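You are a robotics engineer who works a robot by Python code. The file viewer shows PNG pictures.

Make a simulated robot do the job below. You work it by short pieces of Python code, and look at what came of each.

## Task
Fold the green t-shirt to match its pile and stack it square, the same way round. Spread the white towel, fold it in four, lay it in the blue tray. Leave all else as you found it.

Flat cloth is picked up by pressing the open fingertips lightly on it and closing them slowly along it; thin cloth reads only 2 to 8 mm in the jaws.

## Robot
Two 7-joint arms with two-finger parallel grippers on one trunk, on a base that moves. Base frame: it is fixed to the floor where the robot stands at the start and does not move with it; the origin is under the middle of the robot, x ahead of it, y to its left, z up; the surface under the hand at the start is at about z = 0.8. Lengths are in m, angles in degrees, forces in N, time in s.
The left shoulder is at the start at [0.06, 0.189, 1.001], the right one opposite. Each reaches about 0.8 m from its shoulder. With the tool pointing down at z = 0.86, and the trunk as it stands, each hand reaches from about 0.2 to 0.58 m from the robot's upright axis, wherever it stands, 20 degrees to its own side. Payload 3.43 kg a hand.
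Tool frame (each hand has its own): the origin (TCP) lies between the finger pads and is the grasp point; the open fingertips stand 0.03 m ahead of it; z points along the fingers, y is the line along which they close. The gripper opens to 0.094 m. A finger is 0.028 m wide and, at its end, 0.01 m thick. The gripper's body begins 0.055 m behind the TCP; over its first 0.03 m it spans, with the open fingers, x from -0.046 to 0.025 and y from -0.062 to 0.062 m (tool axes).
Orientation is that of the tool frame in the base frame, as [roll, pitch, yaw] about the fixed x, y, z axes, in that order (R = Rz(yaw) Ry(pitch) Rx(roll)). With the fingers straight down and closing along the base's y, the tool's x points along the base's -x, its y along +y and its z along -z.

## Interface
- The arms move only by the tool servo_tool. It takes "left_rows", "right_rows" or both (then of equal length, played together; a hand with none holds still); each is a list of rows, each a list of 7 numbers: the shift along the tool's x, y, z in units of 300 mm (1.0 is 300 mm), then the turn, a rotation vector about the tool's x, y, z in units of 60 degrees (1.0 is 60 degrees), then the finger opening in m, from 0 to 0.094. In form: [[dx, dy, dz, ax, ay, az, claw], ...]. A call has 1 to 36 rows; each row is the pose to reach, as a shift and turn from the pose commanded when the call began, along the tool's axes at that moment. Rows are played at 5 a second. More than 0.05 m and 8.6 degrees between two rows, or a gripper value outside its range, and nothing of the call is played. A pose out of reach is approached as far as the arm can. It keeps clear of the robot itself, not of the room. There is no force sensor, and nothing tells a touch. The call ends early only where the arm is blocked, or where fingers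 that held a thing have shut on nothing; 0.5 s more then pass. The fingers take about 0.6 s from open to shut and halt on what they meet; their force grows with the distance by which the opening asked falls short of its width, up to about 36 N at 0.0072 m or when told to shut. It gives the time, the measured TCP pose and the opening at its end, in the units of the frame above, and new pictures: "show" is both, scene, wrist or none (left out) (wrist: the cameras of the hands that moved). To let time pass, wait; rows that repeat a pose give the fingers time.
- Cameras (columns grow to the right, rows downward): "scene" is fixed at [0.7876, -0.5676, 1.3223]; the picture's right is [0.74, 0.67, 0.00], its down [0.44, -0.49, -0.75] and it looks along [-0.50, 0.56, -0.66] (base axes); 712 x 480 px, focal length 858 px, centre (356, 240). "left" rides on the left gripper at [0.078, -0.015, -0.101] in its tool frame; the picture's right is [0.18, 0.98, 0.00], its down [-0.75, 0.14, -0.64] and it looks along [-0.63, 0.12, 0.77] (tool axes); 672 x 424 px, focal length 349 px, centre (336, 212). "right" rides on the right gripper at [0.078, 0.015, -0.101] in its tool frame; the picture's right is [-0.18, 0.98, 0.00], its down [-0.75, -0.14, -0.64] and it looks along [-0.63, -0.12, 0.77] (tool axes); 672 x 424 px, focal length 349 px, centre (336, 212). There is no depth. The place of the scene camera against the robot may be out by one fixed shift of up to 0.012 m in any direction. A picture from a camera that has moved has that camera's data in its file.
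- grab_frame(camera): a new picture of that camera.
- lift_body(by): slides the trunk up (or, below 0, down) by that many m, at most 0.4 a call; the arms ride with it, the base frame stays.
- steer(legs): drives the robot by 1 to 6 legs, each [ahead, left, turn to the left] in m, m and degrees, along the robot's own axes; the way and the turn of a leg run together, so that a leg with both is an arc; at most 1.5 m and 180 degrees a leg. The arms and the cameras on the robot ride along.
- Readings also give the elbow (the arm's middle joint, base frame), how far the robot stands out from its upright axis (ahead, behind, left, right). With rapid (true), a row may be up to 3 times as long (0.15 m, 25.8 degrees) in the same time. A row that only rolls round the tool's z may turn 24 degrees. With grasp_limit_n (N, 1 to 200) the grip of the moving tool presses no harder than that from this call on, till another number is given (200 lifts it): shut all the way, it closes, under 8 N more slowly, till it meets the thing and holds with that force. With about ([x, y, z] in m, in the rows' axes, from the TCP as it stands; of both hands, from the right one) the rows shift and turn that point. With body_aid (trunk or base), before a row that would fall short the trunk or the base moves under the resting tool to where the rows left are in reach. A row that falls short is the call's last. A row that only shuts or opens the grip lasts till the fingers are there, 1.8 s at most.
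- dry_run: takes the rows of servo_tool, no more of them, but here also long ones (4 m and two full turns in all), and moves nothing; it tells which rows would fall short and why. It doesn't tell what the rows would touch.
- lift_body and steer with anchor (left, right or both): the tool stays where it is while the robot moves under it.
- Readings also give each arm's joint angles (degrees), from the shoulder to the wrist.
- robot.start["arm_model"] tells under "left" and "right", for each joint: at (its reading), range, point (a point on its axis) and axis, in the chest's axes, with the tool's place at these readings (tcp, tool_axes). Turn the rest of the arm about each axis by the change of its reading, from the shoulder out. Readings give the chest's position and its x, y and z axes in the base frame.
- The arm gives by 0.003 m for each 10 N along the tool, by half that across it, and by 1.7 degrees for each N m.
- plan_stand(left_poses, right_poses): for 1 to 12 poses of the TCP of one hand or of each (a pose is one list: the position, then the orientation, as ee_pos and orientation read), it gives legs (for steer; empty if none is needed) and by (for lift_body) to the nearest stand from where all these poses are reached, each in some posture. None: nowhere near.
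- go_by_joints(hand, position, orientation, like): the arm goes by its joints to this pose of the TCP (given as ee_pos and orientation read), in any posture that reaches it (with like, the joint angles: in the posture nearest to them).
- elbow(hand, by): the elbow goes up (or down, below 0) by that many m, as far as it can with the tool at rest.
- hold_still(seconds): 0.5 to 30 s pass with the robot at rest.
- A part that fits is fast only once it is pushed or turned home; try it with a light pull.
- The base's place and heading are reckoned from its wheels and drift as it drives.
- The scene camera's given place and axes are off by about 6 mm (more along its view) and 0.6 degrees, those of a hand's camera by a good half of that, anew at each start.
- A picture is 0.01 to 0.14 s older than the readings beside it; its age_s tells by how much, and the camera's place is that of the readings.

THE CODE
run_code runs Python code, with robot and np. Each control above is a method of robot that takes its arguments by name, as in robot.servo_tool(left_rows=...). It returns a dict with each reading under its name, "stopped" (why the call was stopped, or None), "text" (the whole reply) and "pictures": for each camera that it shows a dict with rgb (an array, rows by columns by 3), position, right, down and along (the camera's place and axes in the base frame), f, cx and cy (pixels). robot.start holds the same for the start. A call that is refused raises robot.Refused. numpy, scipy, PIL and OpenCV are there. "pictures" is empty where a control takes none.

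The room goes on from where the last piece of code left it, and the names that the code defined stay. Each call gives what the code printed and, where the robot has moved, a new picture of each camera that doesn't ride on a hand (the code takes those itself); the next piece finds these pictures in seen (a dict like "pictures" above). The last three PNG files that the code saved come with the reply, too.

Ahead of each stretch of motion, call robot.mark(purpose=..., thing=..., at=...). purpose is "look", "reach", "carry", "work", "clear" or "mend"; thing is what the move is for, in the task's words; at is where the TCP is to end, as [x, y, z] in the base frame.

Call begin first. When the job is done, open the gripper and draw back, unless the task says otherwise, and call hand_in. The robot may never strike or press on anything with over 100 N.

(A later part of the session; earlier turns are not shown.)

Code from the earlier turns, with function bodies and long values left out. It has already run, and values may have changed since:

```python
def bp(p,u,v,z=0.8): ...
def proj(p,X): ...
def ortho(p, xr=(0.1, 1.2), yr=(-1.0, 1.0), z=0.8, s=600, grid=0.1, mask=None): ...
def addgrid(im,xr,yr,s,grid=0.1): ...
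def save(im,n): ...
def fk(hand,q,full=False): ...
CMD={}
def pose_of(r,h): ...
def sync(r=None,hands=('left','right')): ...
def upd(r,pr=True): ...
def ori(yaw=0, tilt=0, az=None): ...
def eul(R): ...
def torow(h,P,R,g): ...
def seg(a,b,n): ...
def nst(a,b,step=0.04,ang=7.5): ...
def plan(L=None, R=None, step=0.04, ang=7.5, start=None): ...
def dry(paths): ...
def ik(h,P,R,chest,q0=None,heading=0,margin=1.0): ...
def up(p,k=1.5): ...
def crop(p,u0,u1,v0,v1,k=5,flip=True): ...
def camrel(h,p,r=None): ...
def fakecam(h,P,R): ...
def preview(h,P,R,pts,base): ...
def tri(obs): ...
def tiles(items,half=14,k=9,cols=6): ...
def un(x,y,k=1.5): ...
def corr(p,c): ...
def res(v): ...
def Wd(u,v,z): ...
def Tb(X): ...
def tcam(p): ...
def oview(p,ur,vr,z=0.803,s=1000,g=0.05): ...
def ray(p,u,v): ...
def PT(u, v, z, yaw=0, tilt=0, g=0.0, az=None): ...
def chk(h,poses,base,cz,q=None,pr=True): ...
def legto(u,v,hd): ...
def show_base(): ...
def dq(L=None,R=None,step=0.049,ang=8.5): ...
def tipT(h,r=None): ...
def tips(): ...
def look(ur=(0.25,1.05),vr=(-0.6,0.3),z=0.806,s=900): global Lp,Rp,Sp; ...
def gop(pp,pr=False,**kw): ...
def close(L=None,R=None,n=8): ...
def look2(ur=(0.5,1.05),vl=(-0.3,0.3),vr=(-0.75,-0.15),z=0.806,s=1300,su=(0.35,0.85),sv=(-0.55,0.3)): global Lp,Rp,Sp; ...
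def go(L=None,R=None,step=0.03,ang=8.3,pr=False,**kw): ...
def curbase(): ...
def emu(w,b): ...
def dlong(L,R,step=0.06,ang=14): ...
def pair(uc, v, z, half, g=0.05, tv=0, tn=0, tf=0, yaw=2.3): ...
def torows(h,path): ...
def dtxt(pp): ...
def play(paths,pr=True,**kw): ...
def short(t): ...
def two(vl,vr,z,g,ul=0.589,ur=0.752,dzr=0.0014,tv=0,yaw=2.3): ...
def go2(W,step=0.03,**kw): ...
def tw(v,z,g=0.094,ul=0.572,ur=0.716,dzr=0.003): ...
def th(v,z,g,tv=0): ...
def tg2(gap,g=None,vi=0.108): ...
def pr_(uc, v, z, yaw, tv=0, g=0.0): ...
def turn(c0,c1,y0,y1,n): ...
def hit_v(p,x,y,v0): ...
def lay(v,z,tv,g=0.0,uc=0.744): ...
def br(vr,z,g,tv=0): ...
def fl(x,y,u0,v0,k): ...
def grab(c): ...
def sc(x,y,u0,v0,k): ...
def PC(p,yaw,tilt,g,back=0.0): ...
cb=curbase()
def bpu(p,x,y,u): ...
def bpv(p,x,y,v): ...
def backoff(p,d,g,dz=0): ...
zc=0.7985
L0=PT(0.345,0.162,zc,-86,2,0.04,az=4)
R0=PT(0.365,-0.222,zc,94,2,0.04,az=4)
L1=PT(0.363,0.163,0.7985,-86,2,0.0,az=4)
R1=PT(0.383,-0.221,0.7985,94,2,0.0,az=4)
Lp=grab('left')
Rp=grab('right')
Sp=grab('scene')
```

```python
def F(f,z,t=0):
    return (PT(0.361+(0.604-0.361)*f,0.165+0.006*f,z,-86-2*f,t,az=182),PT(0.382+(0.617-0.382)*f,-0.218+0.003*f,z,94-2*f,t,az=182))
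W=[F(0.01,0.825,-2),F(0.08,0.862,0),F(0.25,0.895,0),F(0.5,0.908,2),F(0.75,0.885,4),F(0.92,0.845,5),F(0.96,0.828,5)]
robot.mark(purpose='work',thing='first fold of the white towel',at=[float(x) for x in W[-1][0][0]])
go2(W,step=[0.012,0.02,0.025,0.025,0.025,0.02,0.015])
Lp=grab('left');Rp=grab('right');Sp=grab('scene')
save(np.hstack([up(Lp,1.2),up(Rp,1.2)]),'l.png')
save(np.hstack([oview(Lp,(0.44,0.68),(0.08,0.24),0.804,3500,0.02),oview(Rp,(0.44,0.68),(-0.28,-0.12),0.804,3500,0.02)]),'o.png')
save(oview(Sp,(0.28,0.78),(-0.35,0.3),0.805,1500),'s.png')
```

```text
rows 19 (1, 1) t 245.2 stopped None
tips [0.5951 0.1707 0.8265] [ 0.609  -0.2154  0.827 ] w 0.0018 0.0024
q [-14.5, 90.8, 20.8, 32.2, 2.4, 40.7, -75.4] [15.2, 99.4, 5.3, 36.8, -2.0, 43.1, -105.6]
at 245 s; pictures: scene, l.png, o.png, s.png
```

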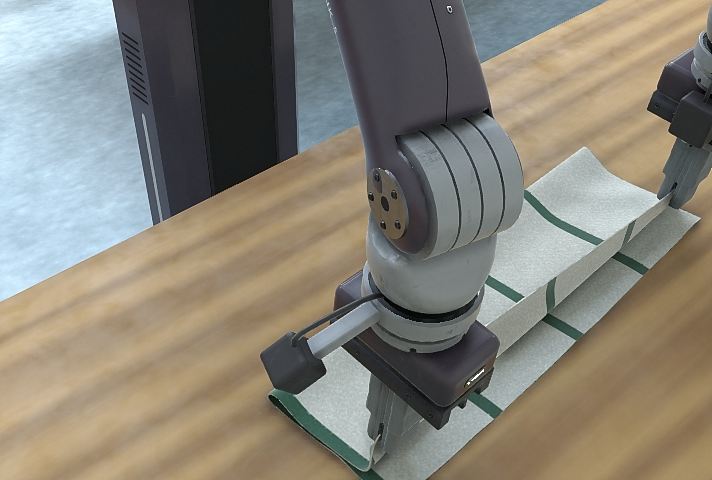

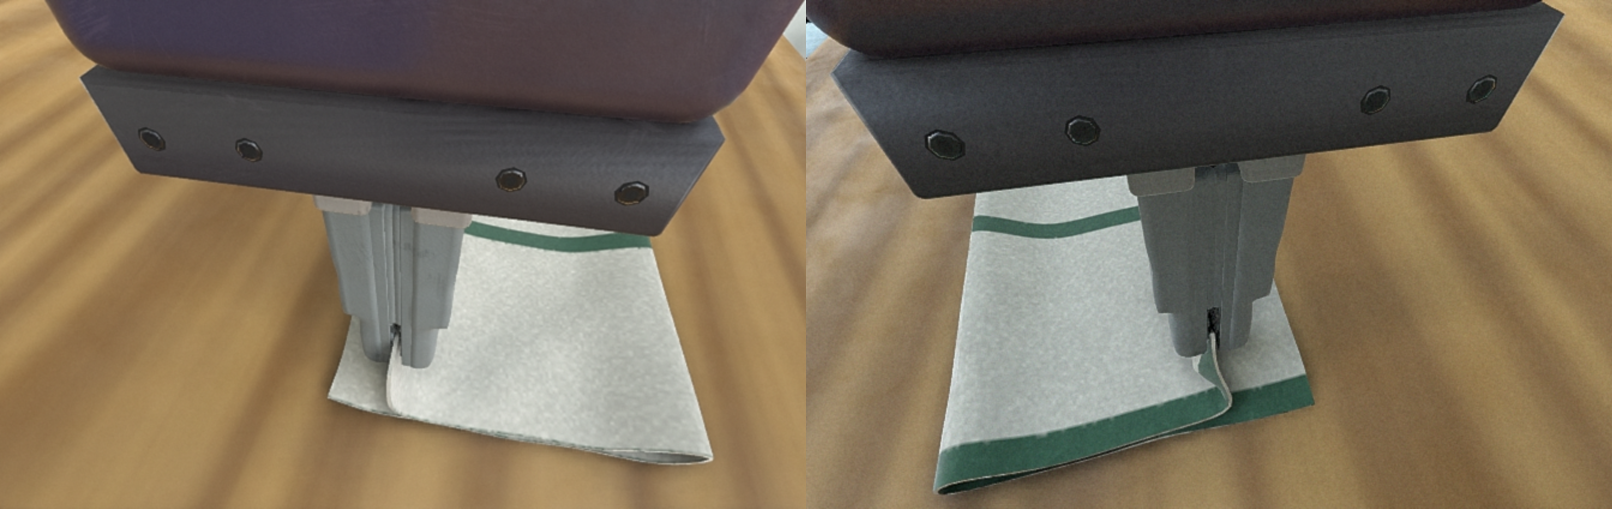

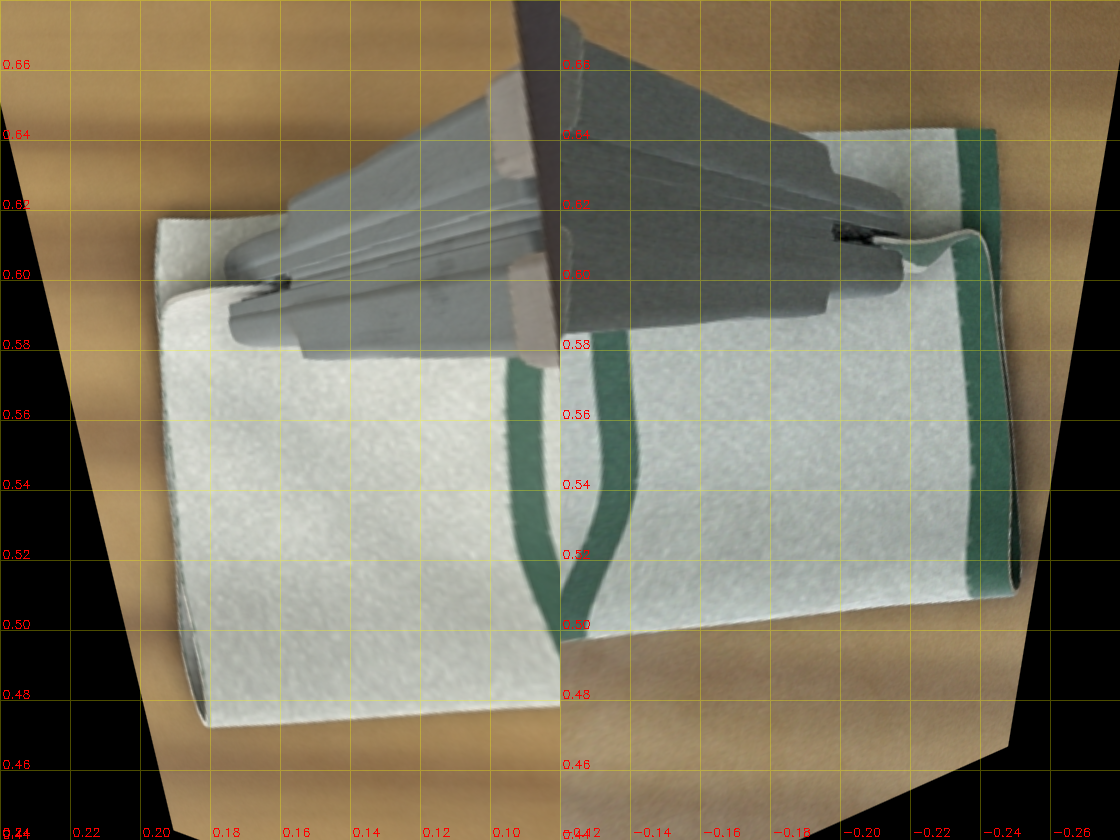

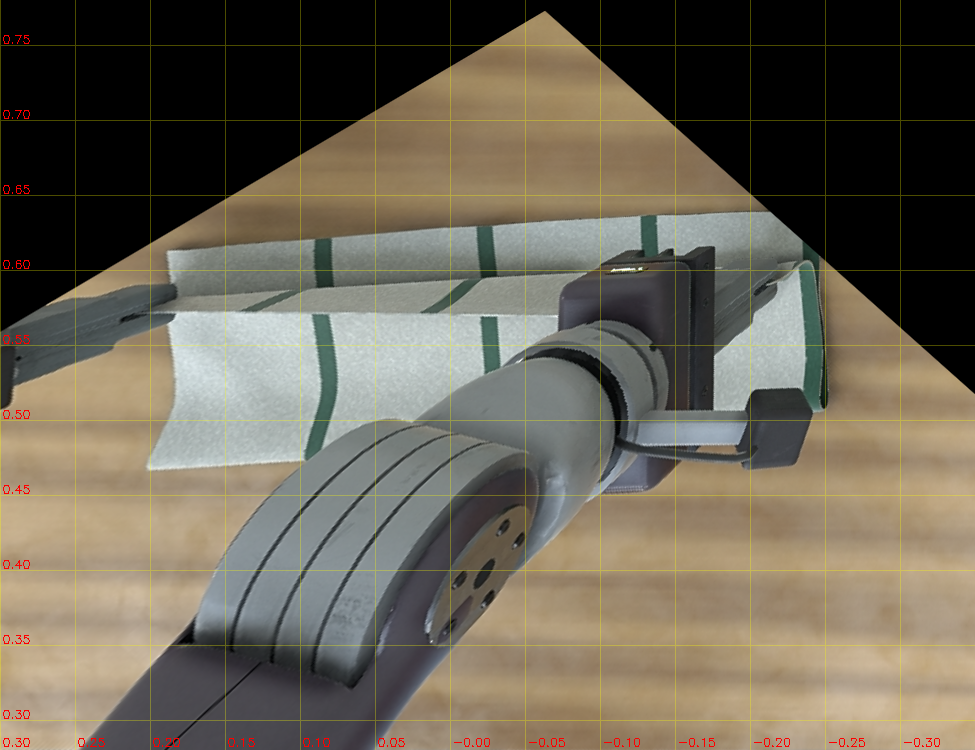

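```python
save(np.hstack([crop(Lp,250,620,240,410,2.6),crop(Rp,90,460,240,424,2.6)[:442]]),'l.png')
save(crop(Sp,230,470,340,480,5,False),'s.png')
save(crop(Sp,500,712,120,330,5,False),'o.png')
```

```text
at 245 s; pictures: l.png, s.png, o.png
```

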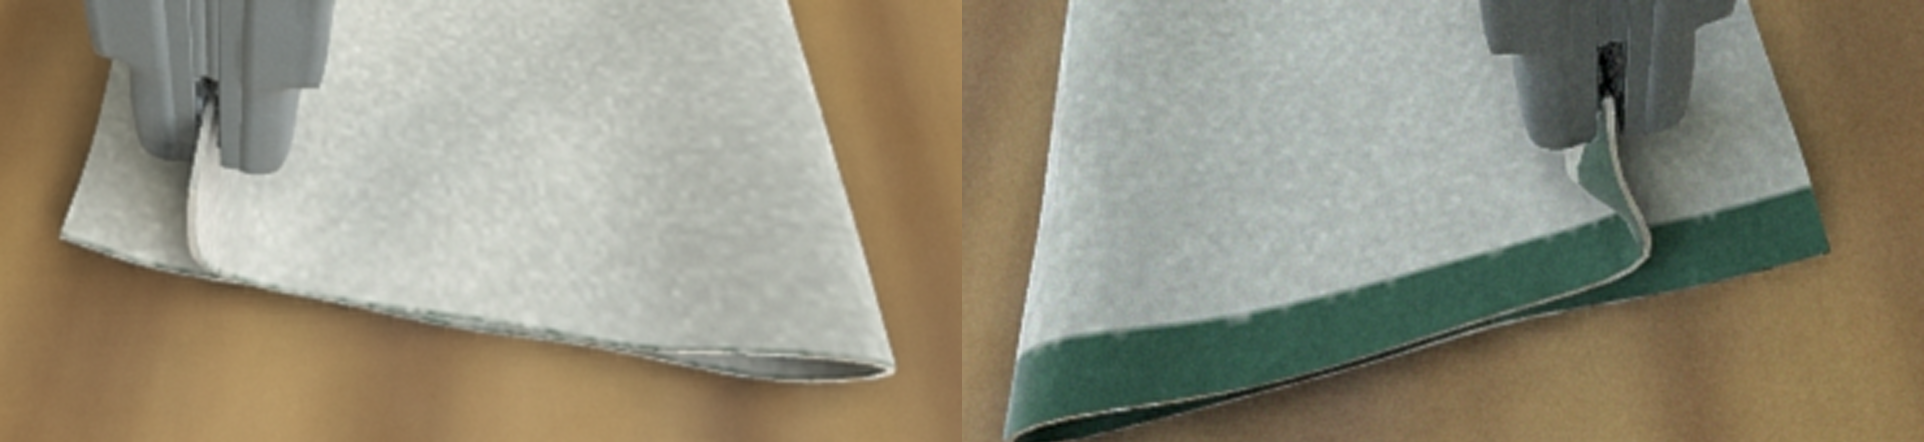

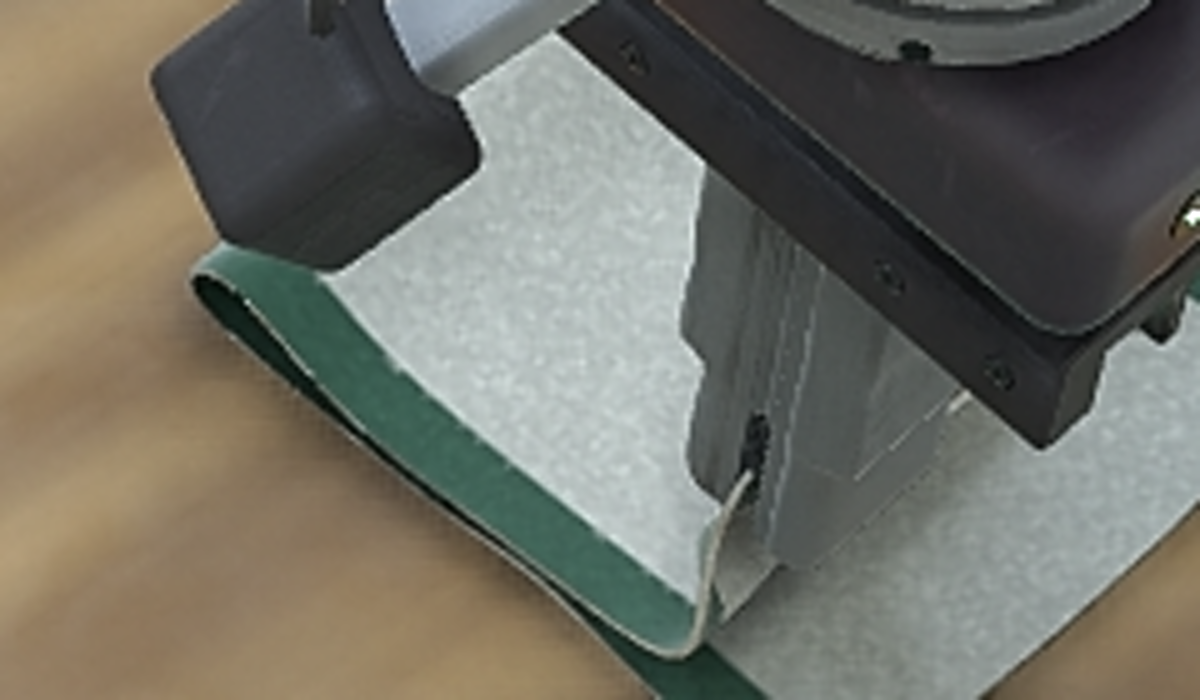

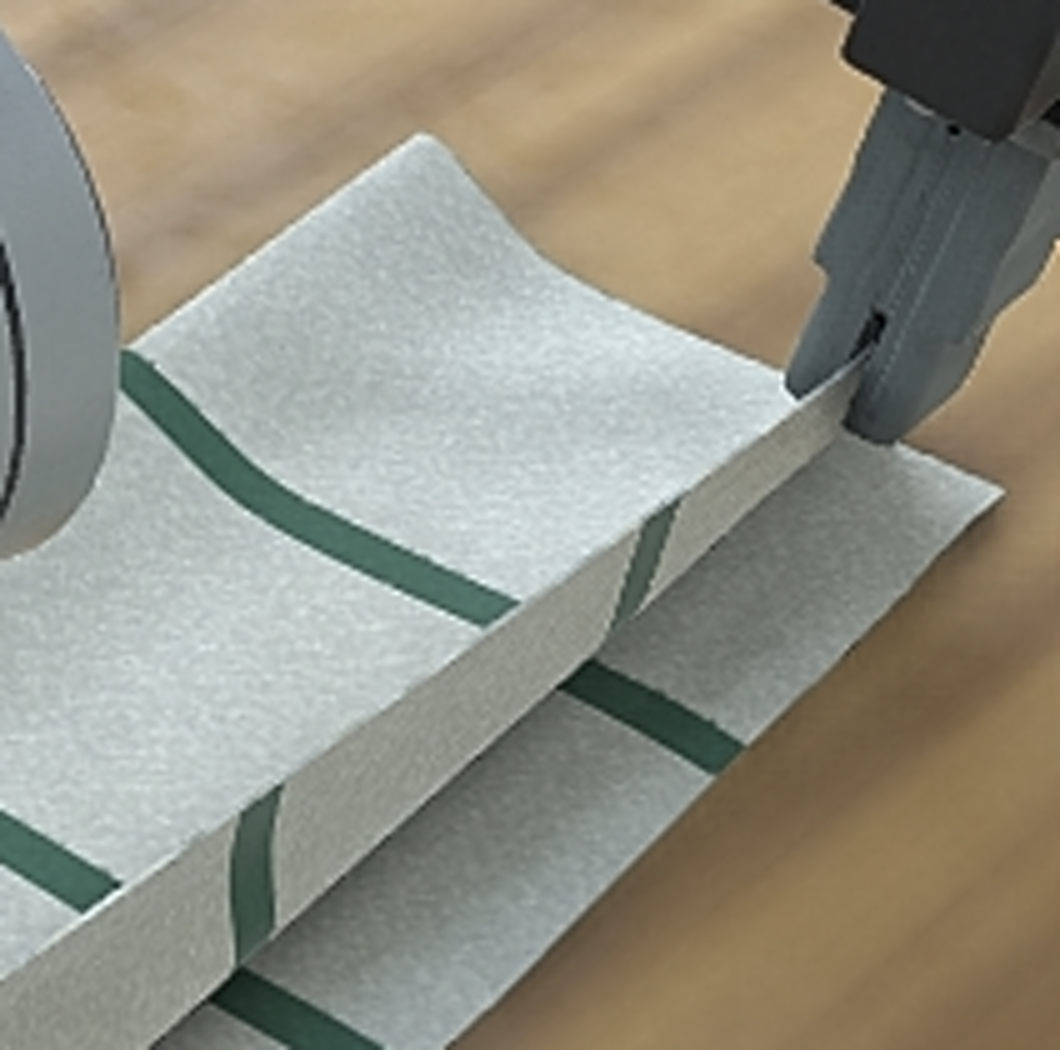

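```python
for nm,a,b in(('top',(1607-962,97),(750,475)),('bend',(1645-962,262),(688,655)),('crease',(1006-962,438),(194,280))):
    X,e=tri([(Rp,*fl(a[0],a[1],90,240,2.6)),(Sp,*sc(b[0],b[1],230,340,5))]); print(nm,Tb(X).round(4),e)
print('far R',Tb(bp(Rp,*fl(1828-962,251,90,240,2.6),0.803)).round(4))
for nm,a,b in(('creaseL',(893,372),(425,133)),('farL',(62,237),(1005,491))):
    X,e=tri([(Lp,*fl(a[0],a[1],250,240,2.6)),(Sp,*sc(b[0],b[1],500,120,5))]); print(nm,Tb(X).round(4),e)
print('far L',Tb(bp(Lp,*fl(62,237,250,240,2.6),0.803)).round(4))
```

```text
top [ 0.6111 -0.2323  0.846 ] [array([-0.1, -0.6]), array([ 0.2, -0.3])]
bend [ 0.6127 -0.2449  0.8176] [array([-0.1,  0.7]), array([-0.3,  0.2])]
crease [ 0.508  -0.2492  0.8028] [array([ 3.3, -0.3]), array([0.9, 1.3])]
far R [ 0.6429 -0.2439  0.803 ]
creaseL [0.4786 0.1859 0.8159] [array([-6.8, -0.3]), array([1.3, 1.9])]
farL [0.6144 0.193  0.8025] [array([-6.6,  0.7]), array([3.3, 0.8])]
far L [0.6171 0.1942 0.803 ]
at 245 s; pictures: none, as the robot has not moved
```

```python
W=[(PT(0.603,0.171,0.817,-88,5,az=182),PT(0.618,-0.215,0.818,92,5,az=182))]
robot.mark(purpose='work',thing='first fold of the white towel',at=[float(x) for x in W[-1][0][0]])
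ok=go2(W,step=0.008)
W=[(PT(0.616,0.171,0.818,-88,3,0.028,az=182),PT(0.631,-0.215,0.819,92,3,0.028,az=182)),
   (PT(0.626,0.171,0.819,-88,2,0.04,az=182),PT(0.641,-0.215,0.820,92,2,0.04,az=182)),
   (PT(0.642,0.172,0.821,-88,0,0.04),PT(0.658,-0.214,0.822,92,0,0.04)),
   (PT(0.645,0.172,0.85,-88,0,0.04),PT(0.66,-0.214,0.85,92,0,0.04))]
robot.mark(purpose='clear',thing='white towel, folded once',at=[float(x) for x in W[-1][0][0]])
if ok: go2(W,step=[0.005,0.006,0.008,0.015])
Lp=grab('left');Rp=grab('right');Sp=grab('scene')
save(np.hstack([up(Lp,1.2),up(Rp,1.2)]),'l.png')
save(np.hstack([oview(Lp,(0.44,0.68),(0.08,0.24),0.804,3500,0.02),oview(Rp,(0.44,0.68),(-0.28,-0.12),0.804,3500,0.02)]),'o.png')
```

```text
rows 2 (1, 1) t 246.0 stopped None
tips [0.604  0.1713 0.8157] [ 0.6189 -0.2155  0.8161] w 0.0018 0.0024
q [-14.2, 98.3, 14.9, 26.8, 2.3, 44.5, -75.5] [15.0, 110.1, -2.0, 26.4, -1.7, 50.4, -105.7]
NOT PLAYED: right hand would fall short: row 5, 6, 7, 8, 9 (row 5: joint 6 at its end (1 is at the shoulder); short by 0.006 m and 0.0 degrees; another posture of the arm reaches the last pose; with body_aid the robot looks for a place from which the rows are in reach)
at 246 s; pictures: scene, l.png, o.png
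```

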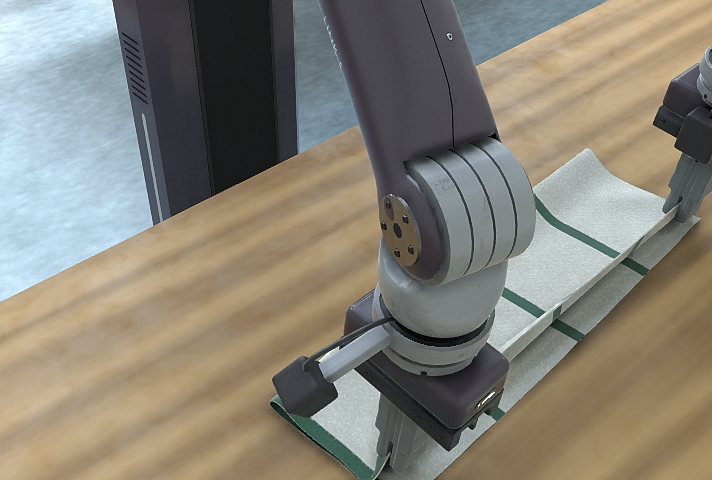

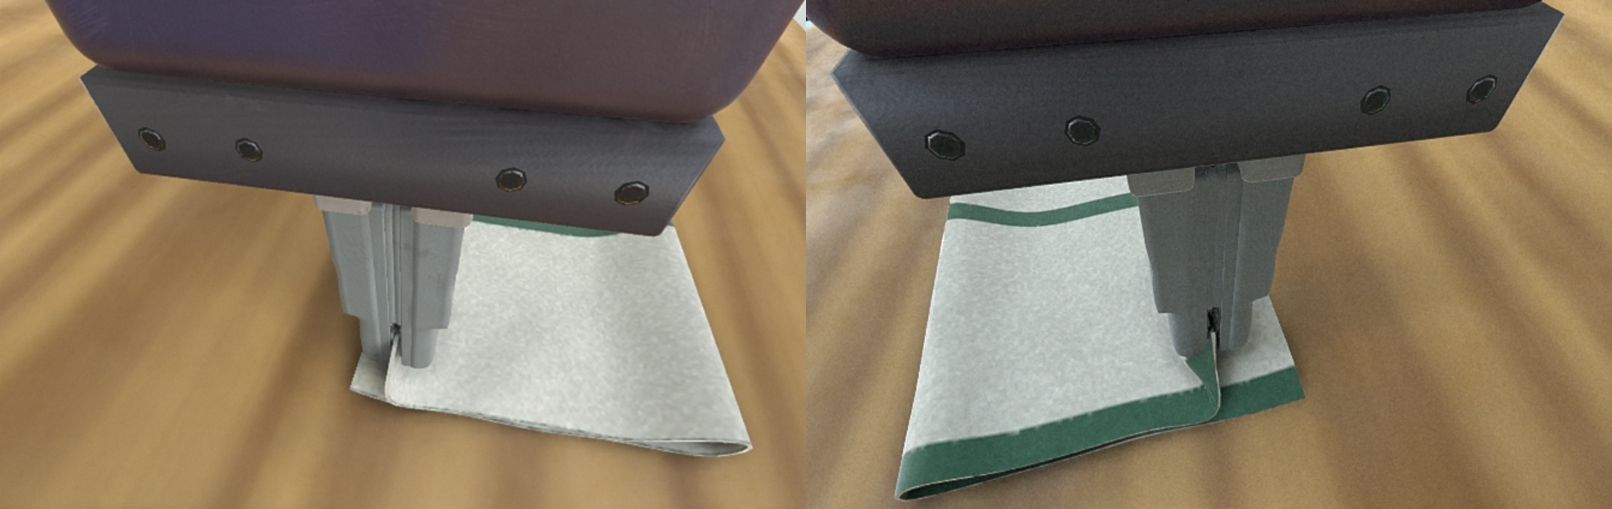

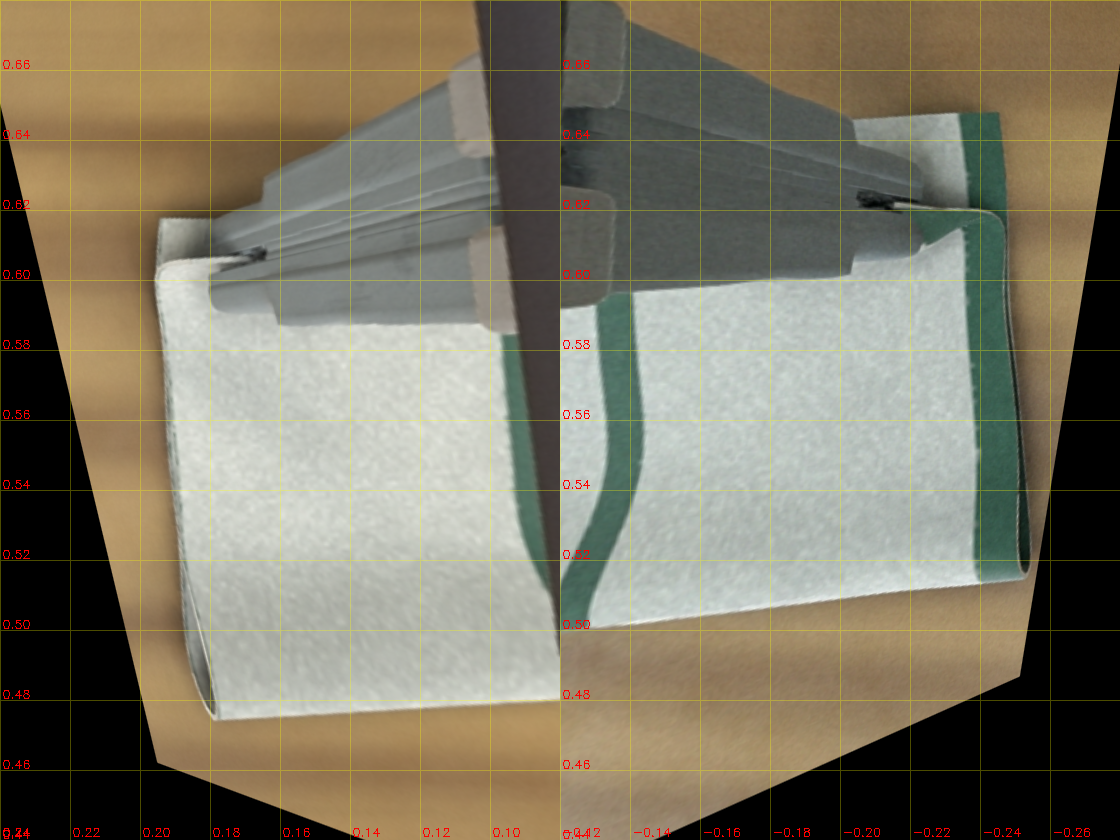

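```python
W=[(PT(0.616,0.171,0.818,-88,1,0.028,az=182),PT(0.631,-0.215,0.819,92,1,0.028,az=182)),
   (PT(0.626,0.171,0.820,-88,2,0.04,az=2),PT(0.641,-0.215,0.821,92,2,0.04,az=2)),
   (PT(0.642,0.172,0.822,-88,6,0.04,az=2),PT(0.658,-0.214,0.823,92,6,0.04,az=2)),
   (PT(0.645,0.172,0.85,-88,6,0.04,az=2),PT(0.66,-0.214,0.85,92,6,0.04,az=2))]
go2(W,step=[0.005,0.006,0.008,0.015])
Lp=grab('left');Rp=grab('right');Sp=grab('scene')
save(np.hstack([up(Lp,1.2),up(Rp,1.2)]),'l.png')
save(np.hstack([oview(Lp,(0.44,0.68),(0.08,0.24),0.804,3500,0.02),oview(Rp,(0.44,0.68),(-0.28,-0.12),0.804,3500,0.02)]),'o.png')
```

```text
rows 9 (1, 1) t 248.3 stopped None
tips [0.6458 0.172  0.8476] [ 0.6615 -0.2144  0.8457] w 0.0398 0.0404
q [-14.3, 85.8, 23.8, 32.9, -2.6, 31.6, -72.0] [15.1, 94.6, 8.3, 37.8, 3.3, 33.3, -109.5]
at 248 s; pictures: scene, l.png, o.png
```

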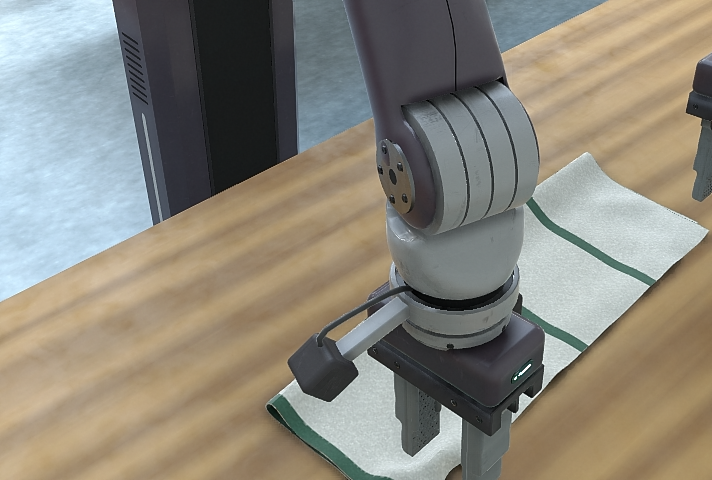

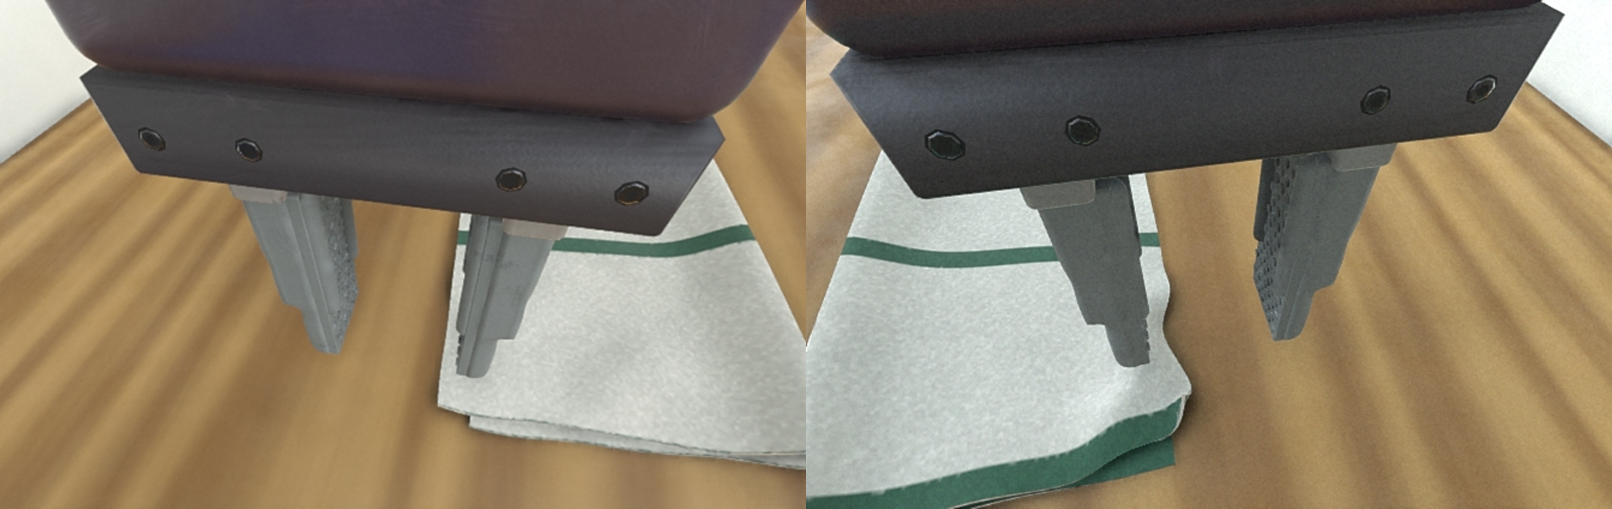

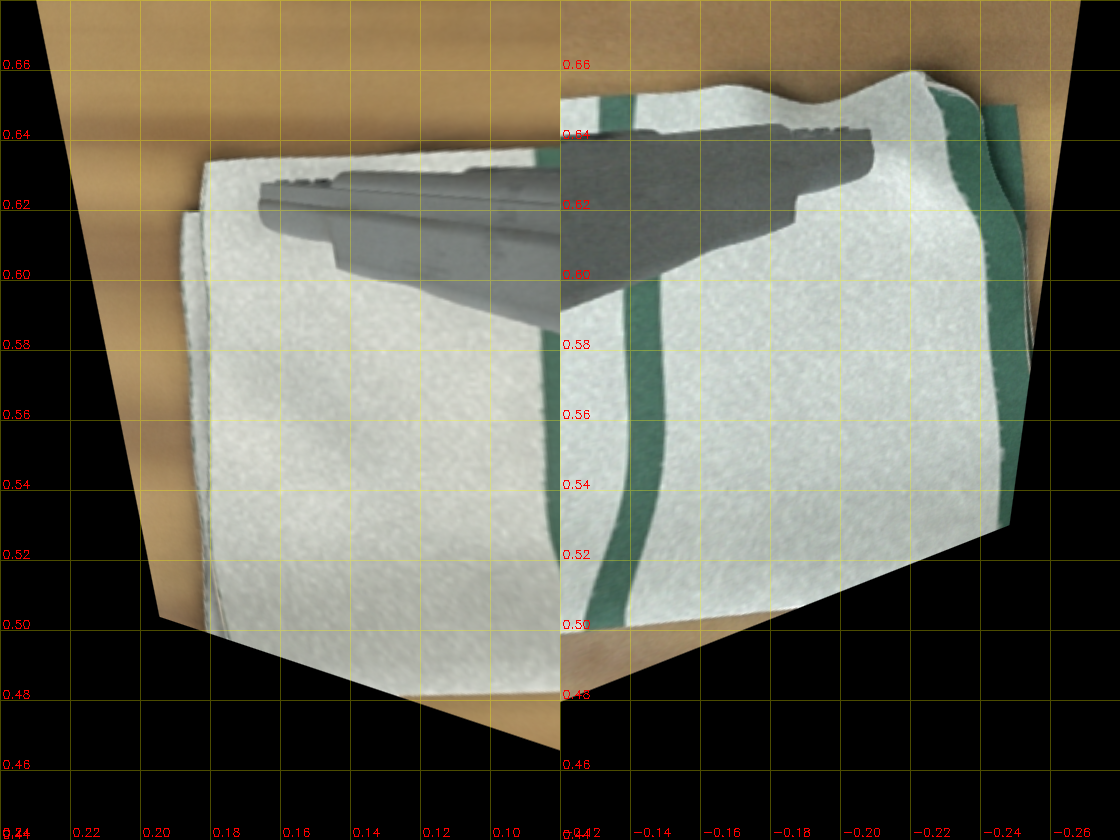

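```python
save(crop(Rp,180,400,200,424,5),'l.png')
save(crop(Sp,240,560,360,480,4,False),'s.png')
```

```text
at 248 s; pictures: l.png, s.png
```

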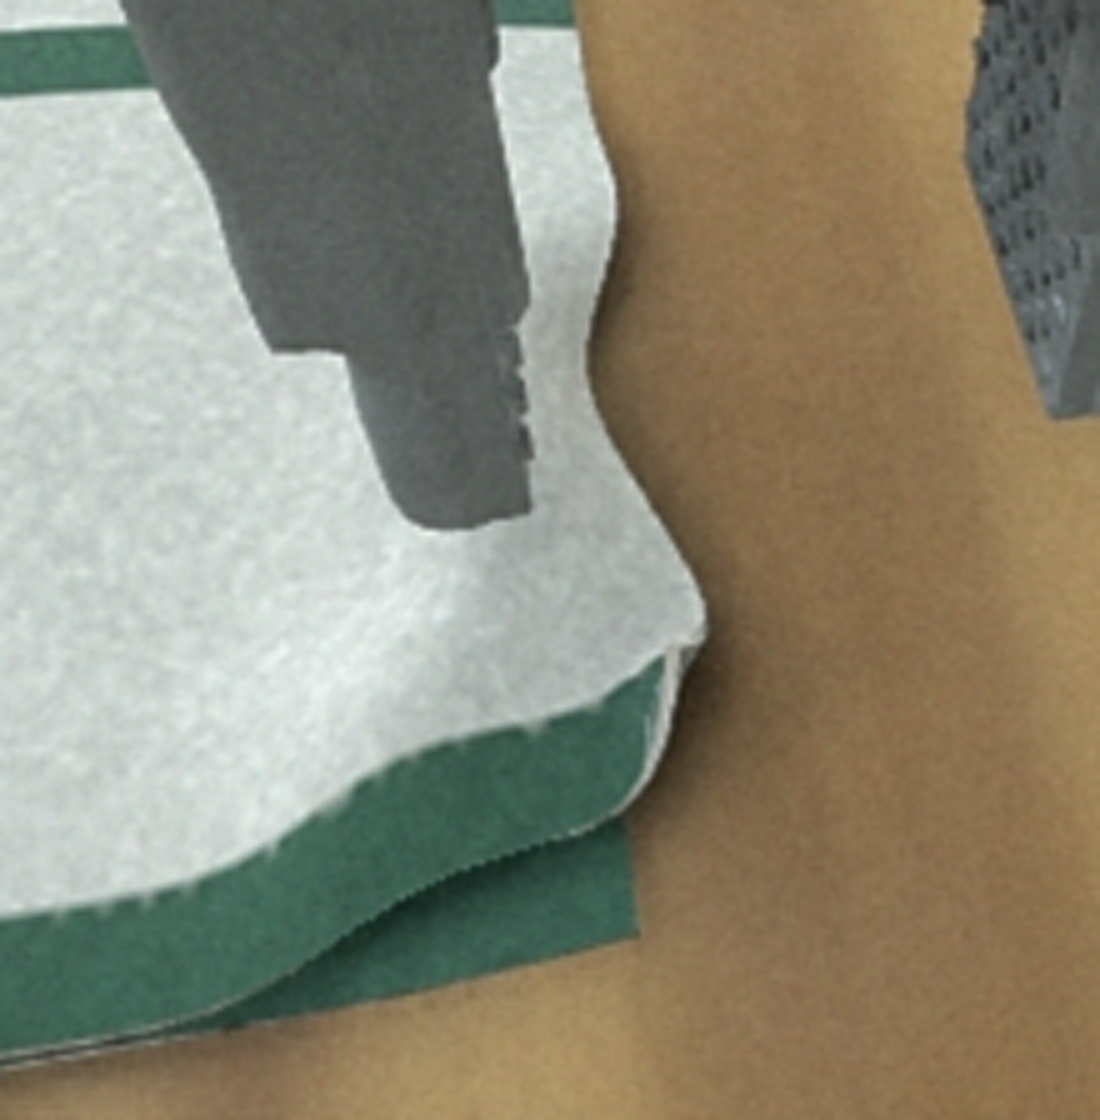

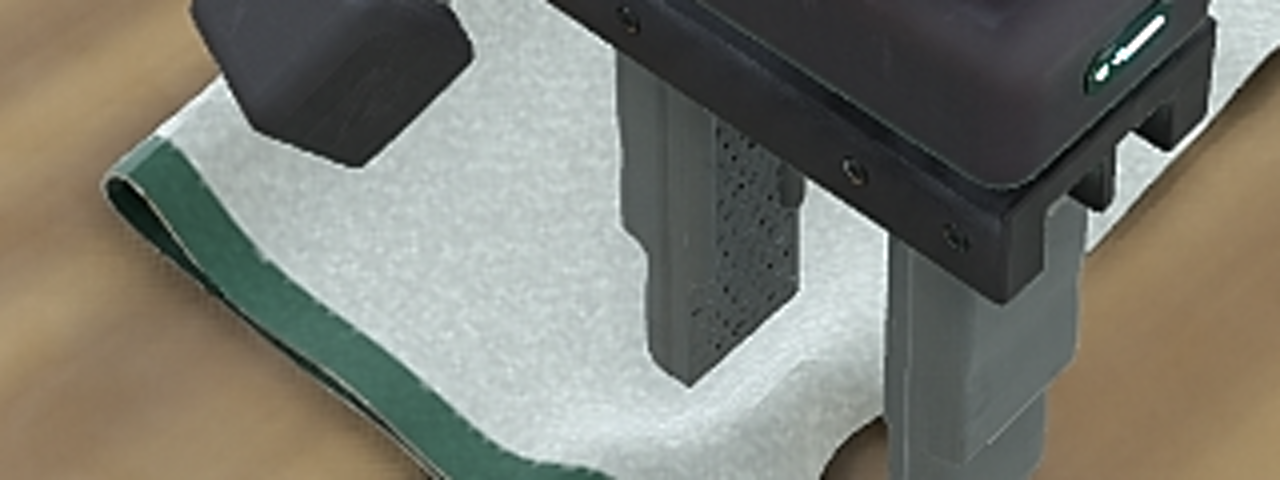

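```python
Ls=[PT(0.625,0.27,0.93,-45,6,0.045,az=0),PT(0.60,0.43,0.98,0,12,0.045)]
Rs=[PT(0.62,-0.232,0.875,48,2,0.045,az=0),PT(0.585,-0.245,0.85,3.6,0,0.045)]
robot.mark(purpose='reach',thing='right end of the white towel',at=[float(x) for x in Rs[-1][0]])
go(L=Ls,R=Rs,step=0.04)
Lp=grab('left');Rp=grab('right');Sp=grab('scene')
save(np.hstack([up(Lp,1.2),up(Rp,1.2)]),'l.png')
save(np.hstack([oview(Lp,(0.48,0.90),(0.27,0.70),0.853,2000,0.05),oview(Rp,(0.48,0.69),(-0.30,-0.12),0.805,4000,0.02)]),'o.png')
save(oview(Sp,(0.40,0.72),(-0.32,0.26),0.805,2200),'s.png')
```

```text
rows 12 (1, 1) t 251.8 stopped None
tips [0.6011 0.4301 0.9792] [ 0.5854 -0.245   0.8492] w 0.0458 0.0434
q [18.6, 44.0, 44.6, 63.7, 13.9, 16.4, -31.6] [20.2, 82.9, 17.7, 52.0, 0.0, 27.0, -23.7]
at 252 s; pictures: scene, l.png, o.png, s.png
```

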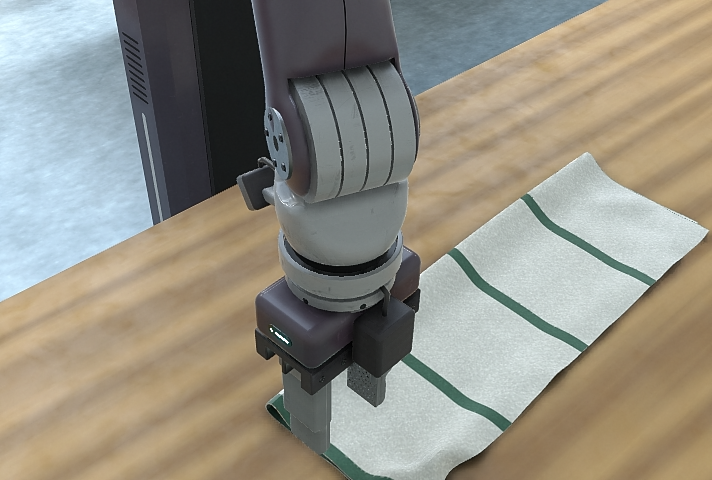

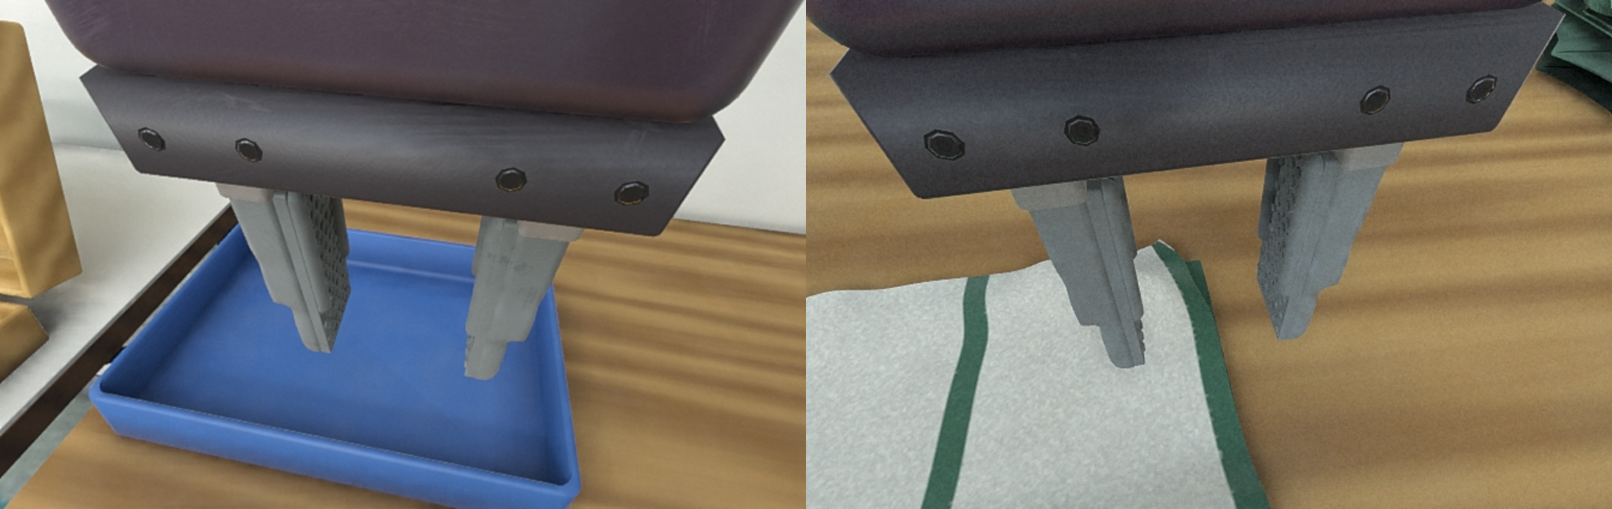

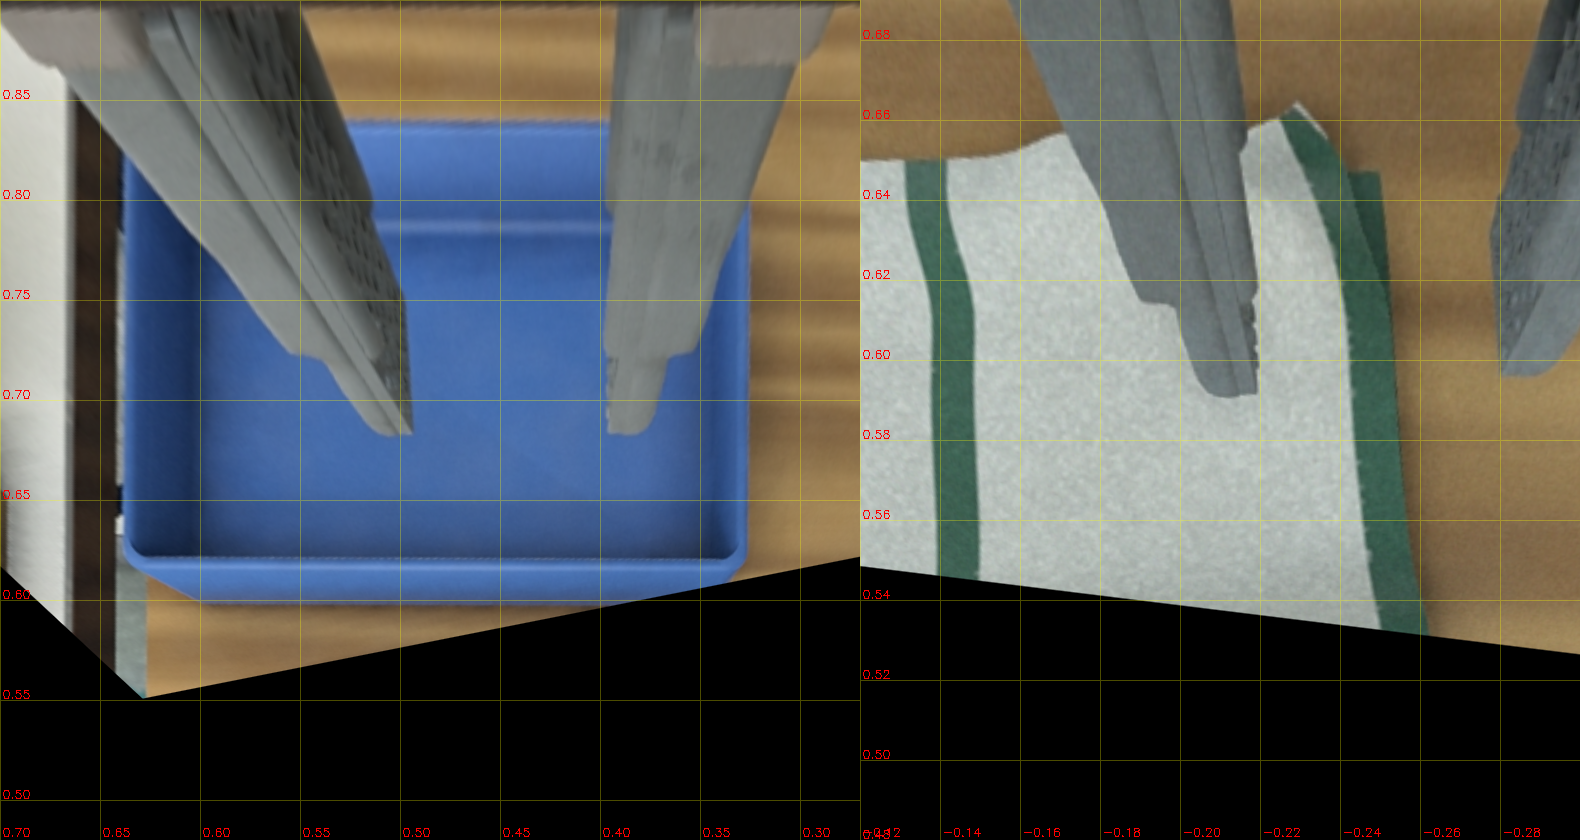

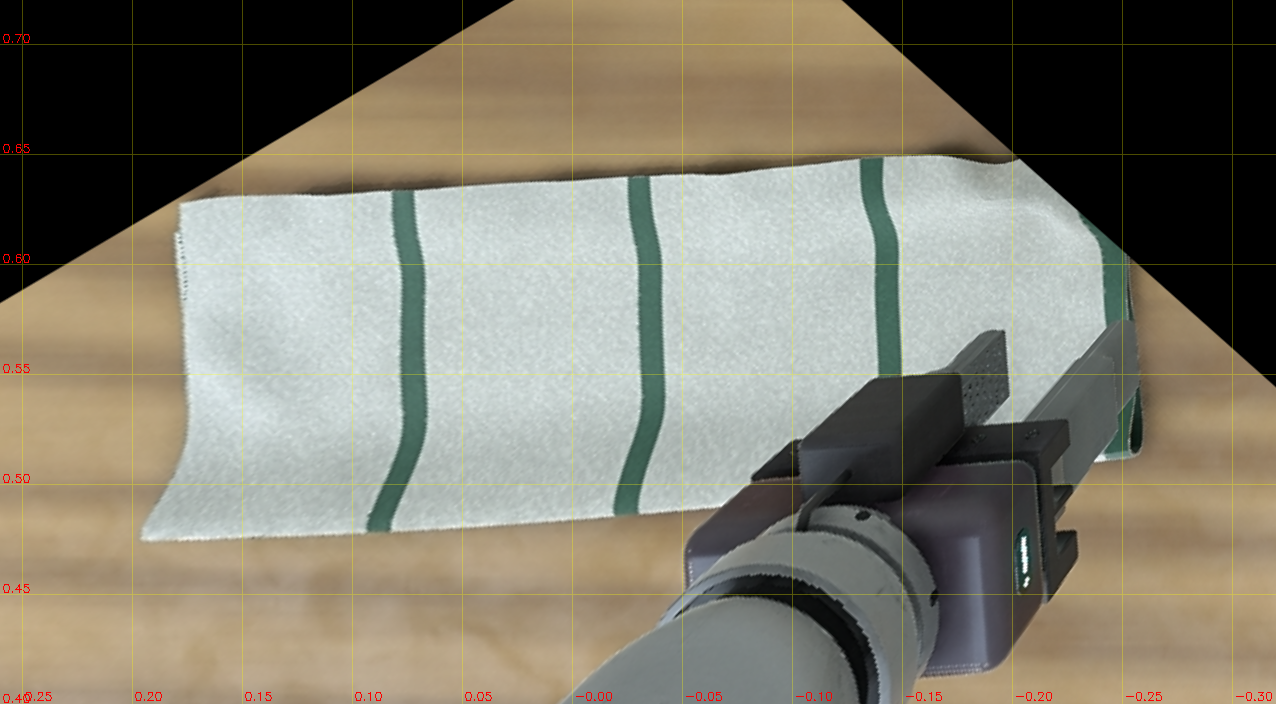

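```python
TRAY=dict(u=(0.622,0.834),v=(0.332,0.632))
R0=PT(0.587,-0.244,0.8,5,4,0.045,az=95)
robot.mark(purpose='reach',thing='right end of the white towel',at=[float(x) for x in R0[0]])
ok=go(R=[PT(0.587,-0.244,0.818,5,4,0.045,az=95),R0],step=[0.02,0.008])
Rp0=grab('right')
if ok: close(R=PT(0.5853,-0.2245,0.7995,5,4,0.0,az=95),n=8)
Rp=grab('right');Sp=grab('scene')
save(np.hstack([crop(Rp0,200,480,170,424,3),crop(Rp,200,480,170,424,3)]),'l.png')
save(crop(Sp,240,560,300,480,4,False),'s.png')
```

```text
rows 5 (1, 1) t 253.4 stopped None
tips [0.6004 0.4315 0.9791] [ 0.5876 -0.2428  0.8028] w 0.0458 0.0448
q [18.6, 44.3, 44.4, 63.4, 13.7, 16.6, -31.4] [21.7, 98.5, 10.2, 38.1, 6.0, 34.8, -31.5]
tips [0.6006 0.4303 0.9794] [ 0.5886 -0.2267  0.8042] w 0.0458 0.0026
at 256 s; pictures: scene, l.png, s.png
```

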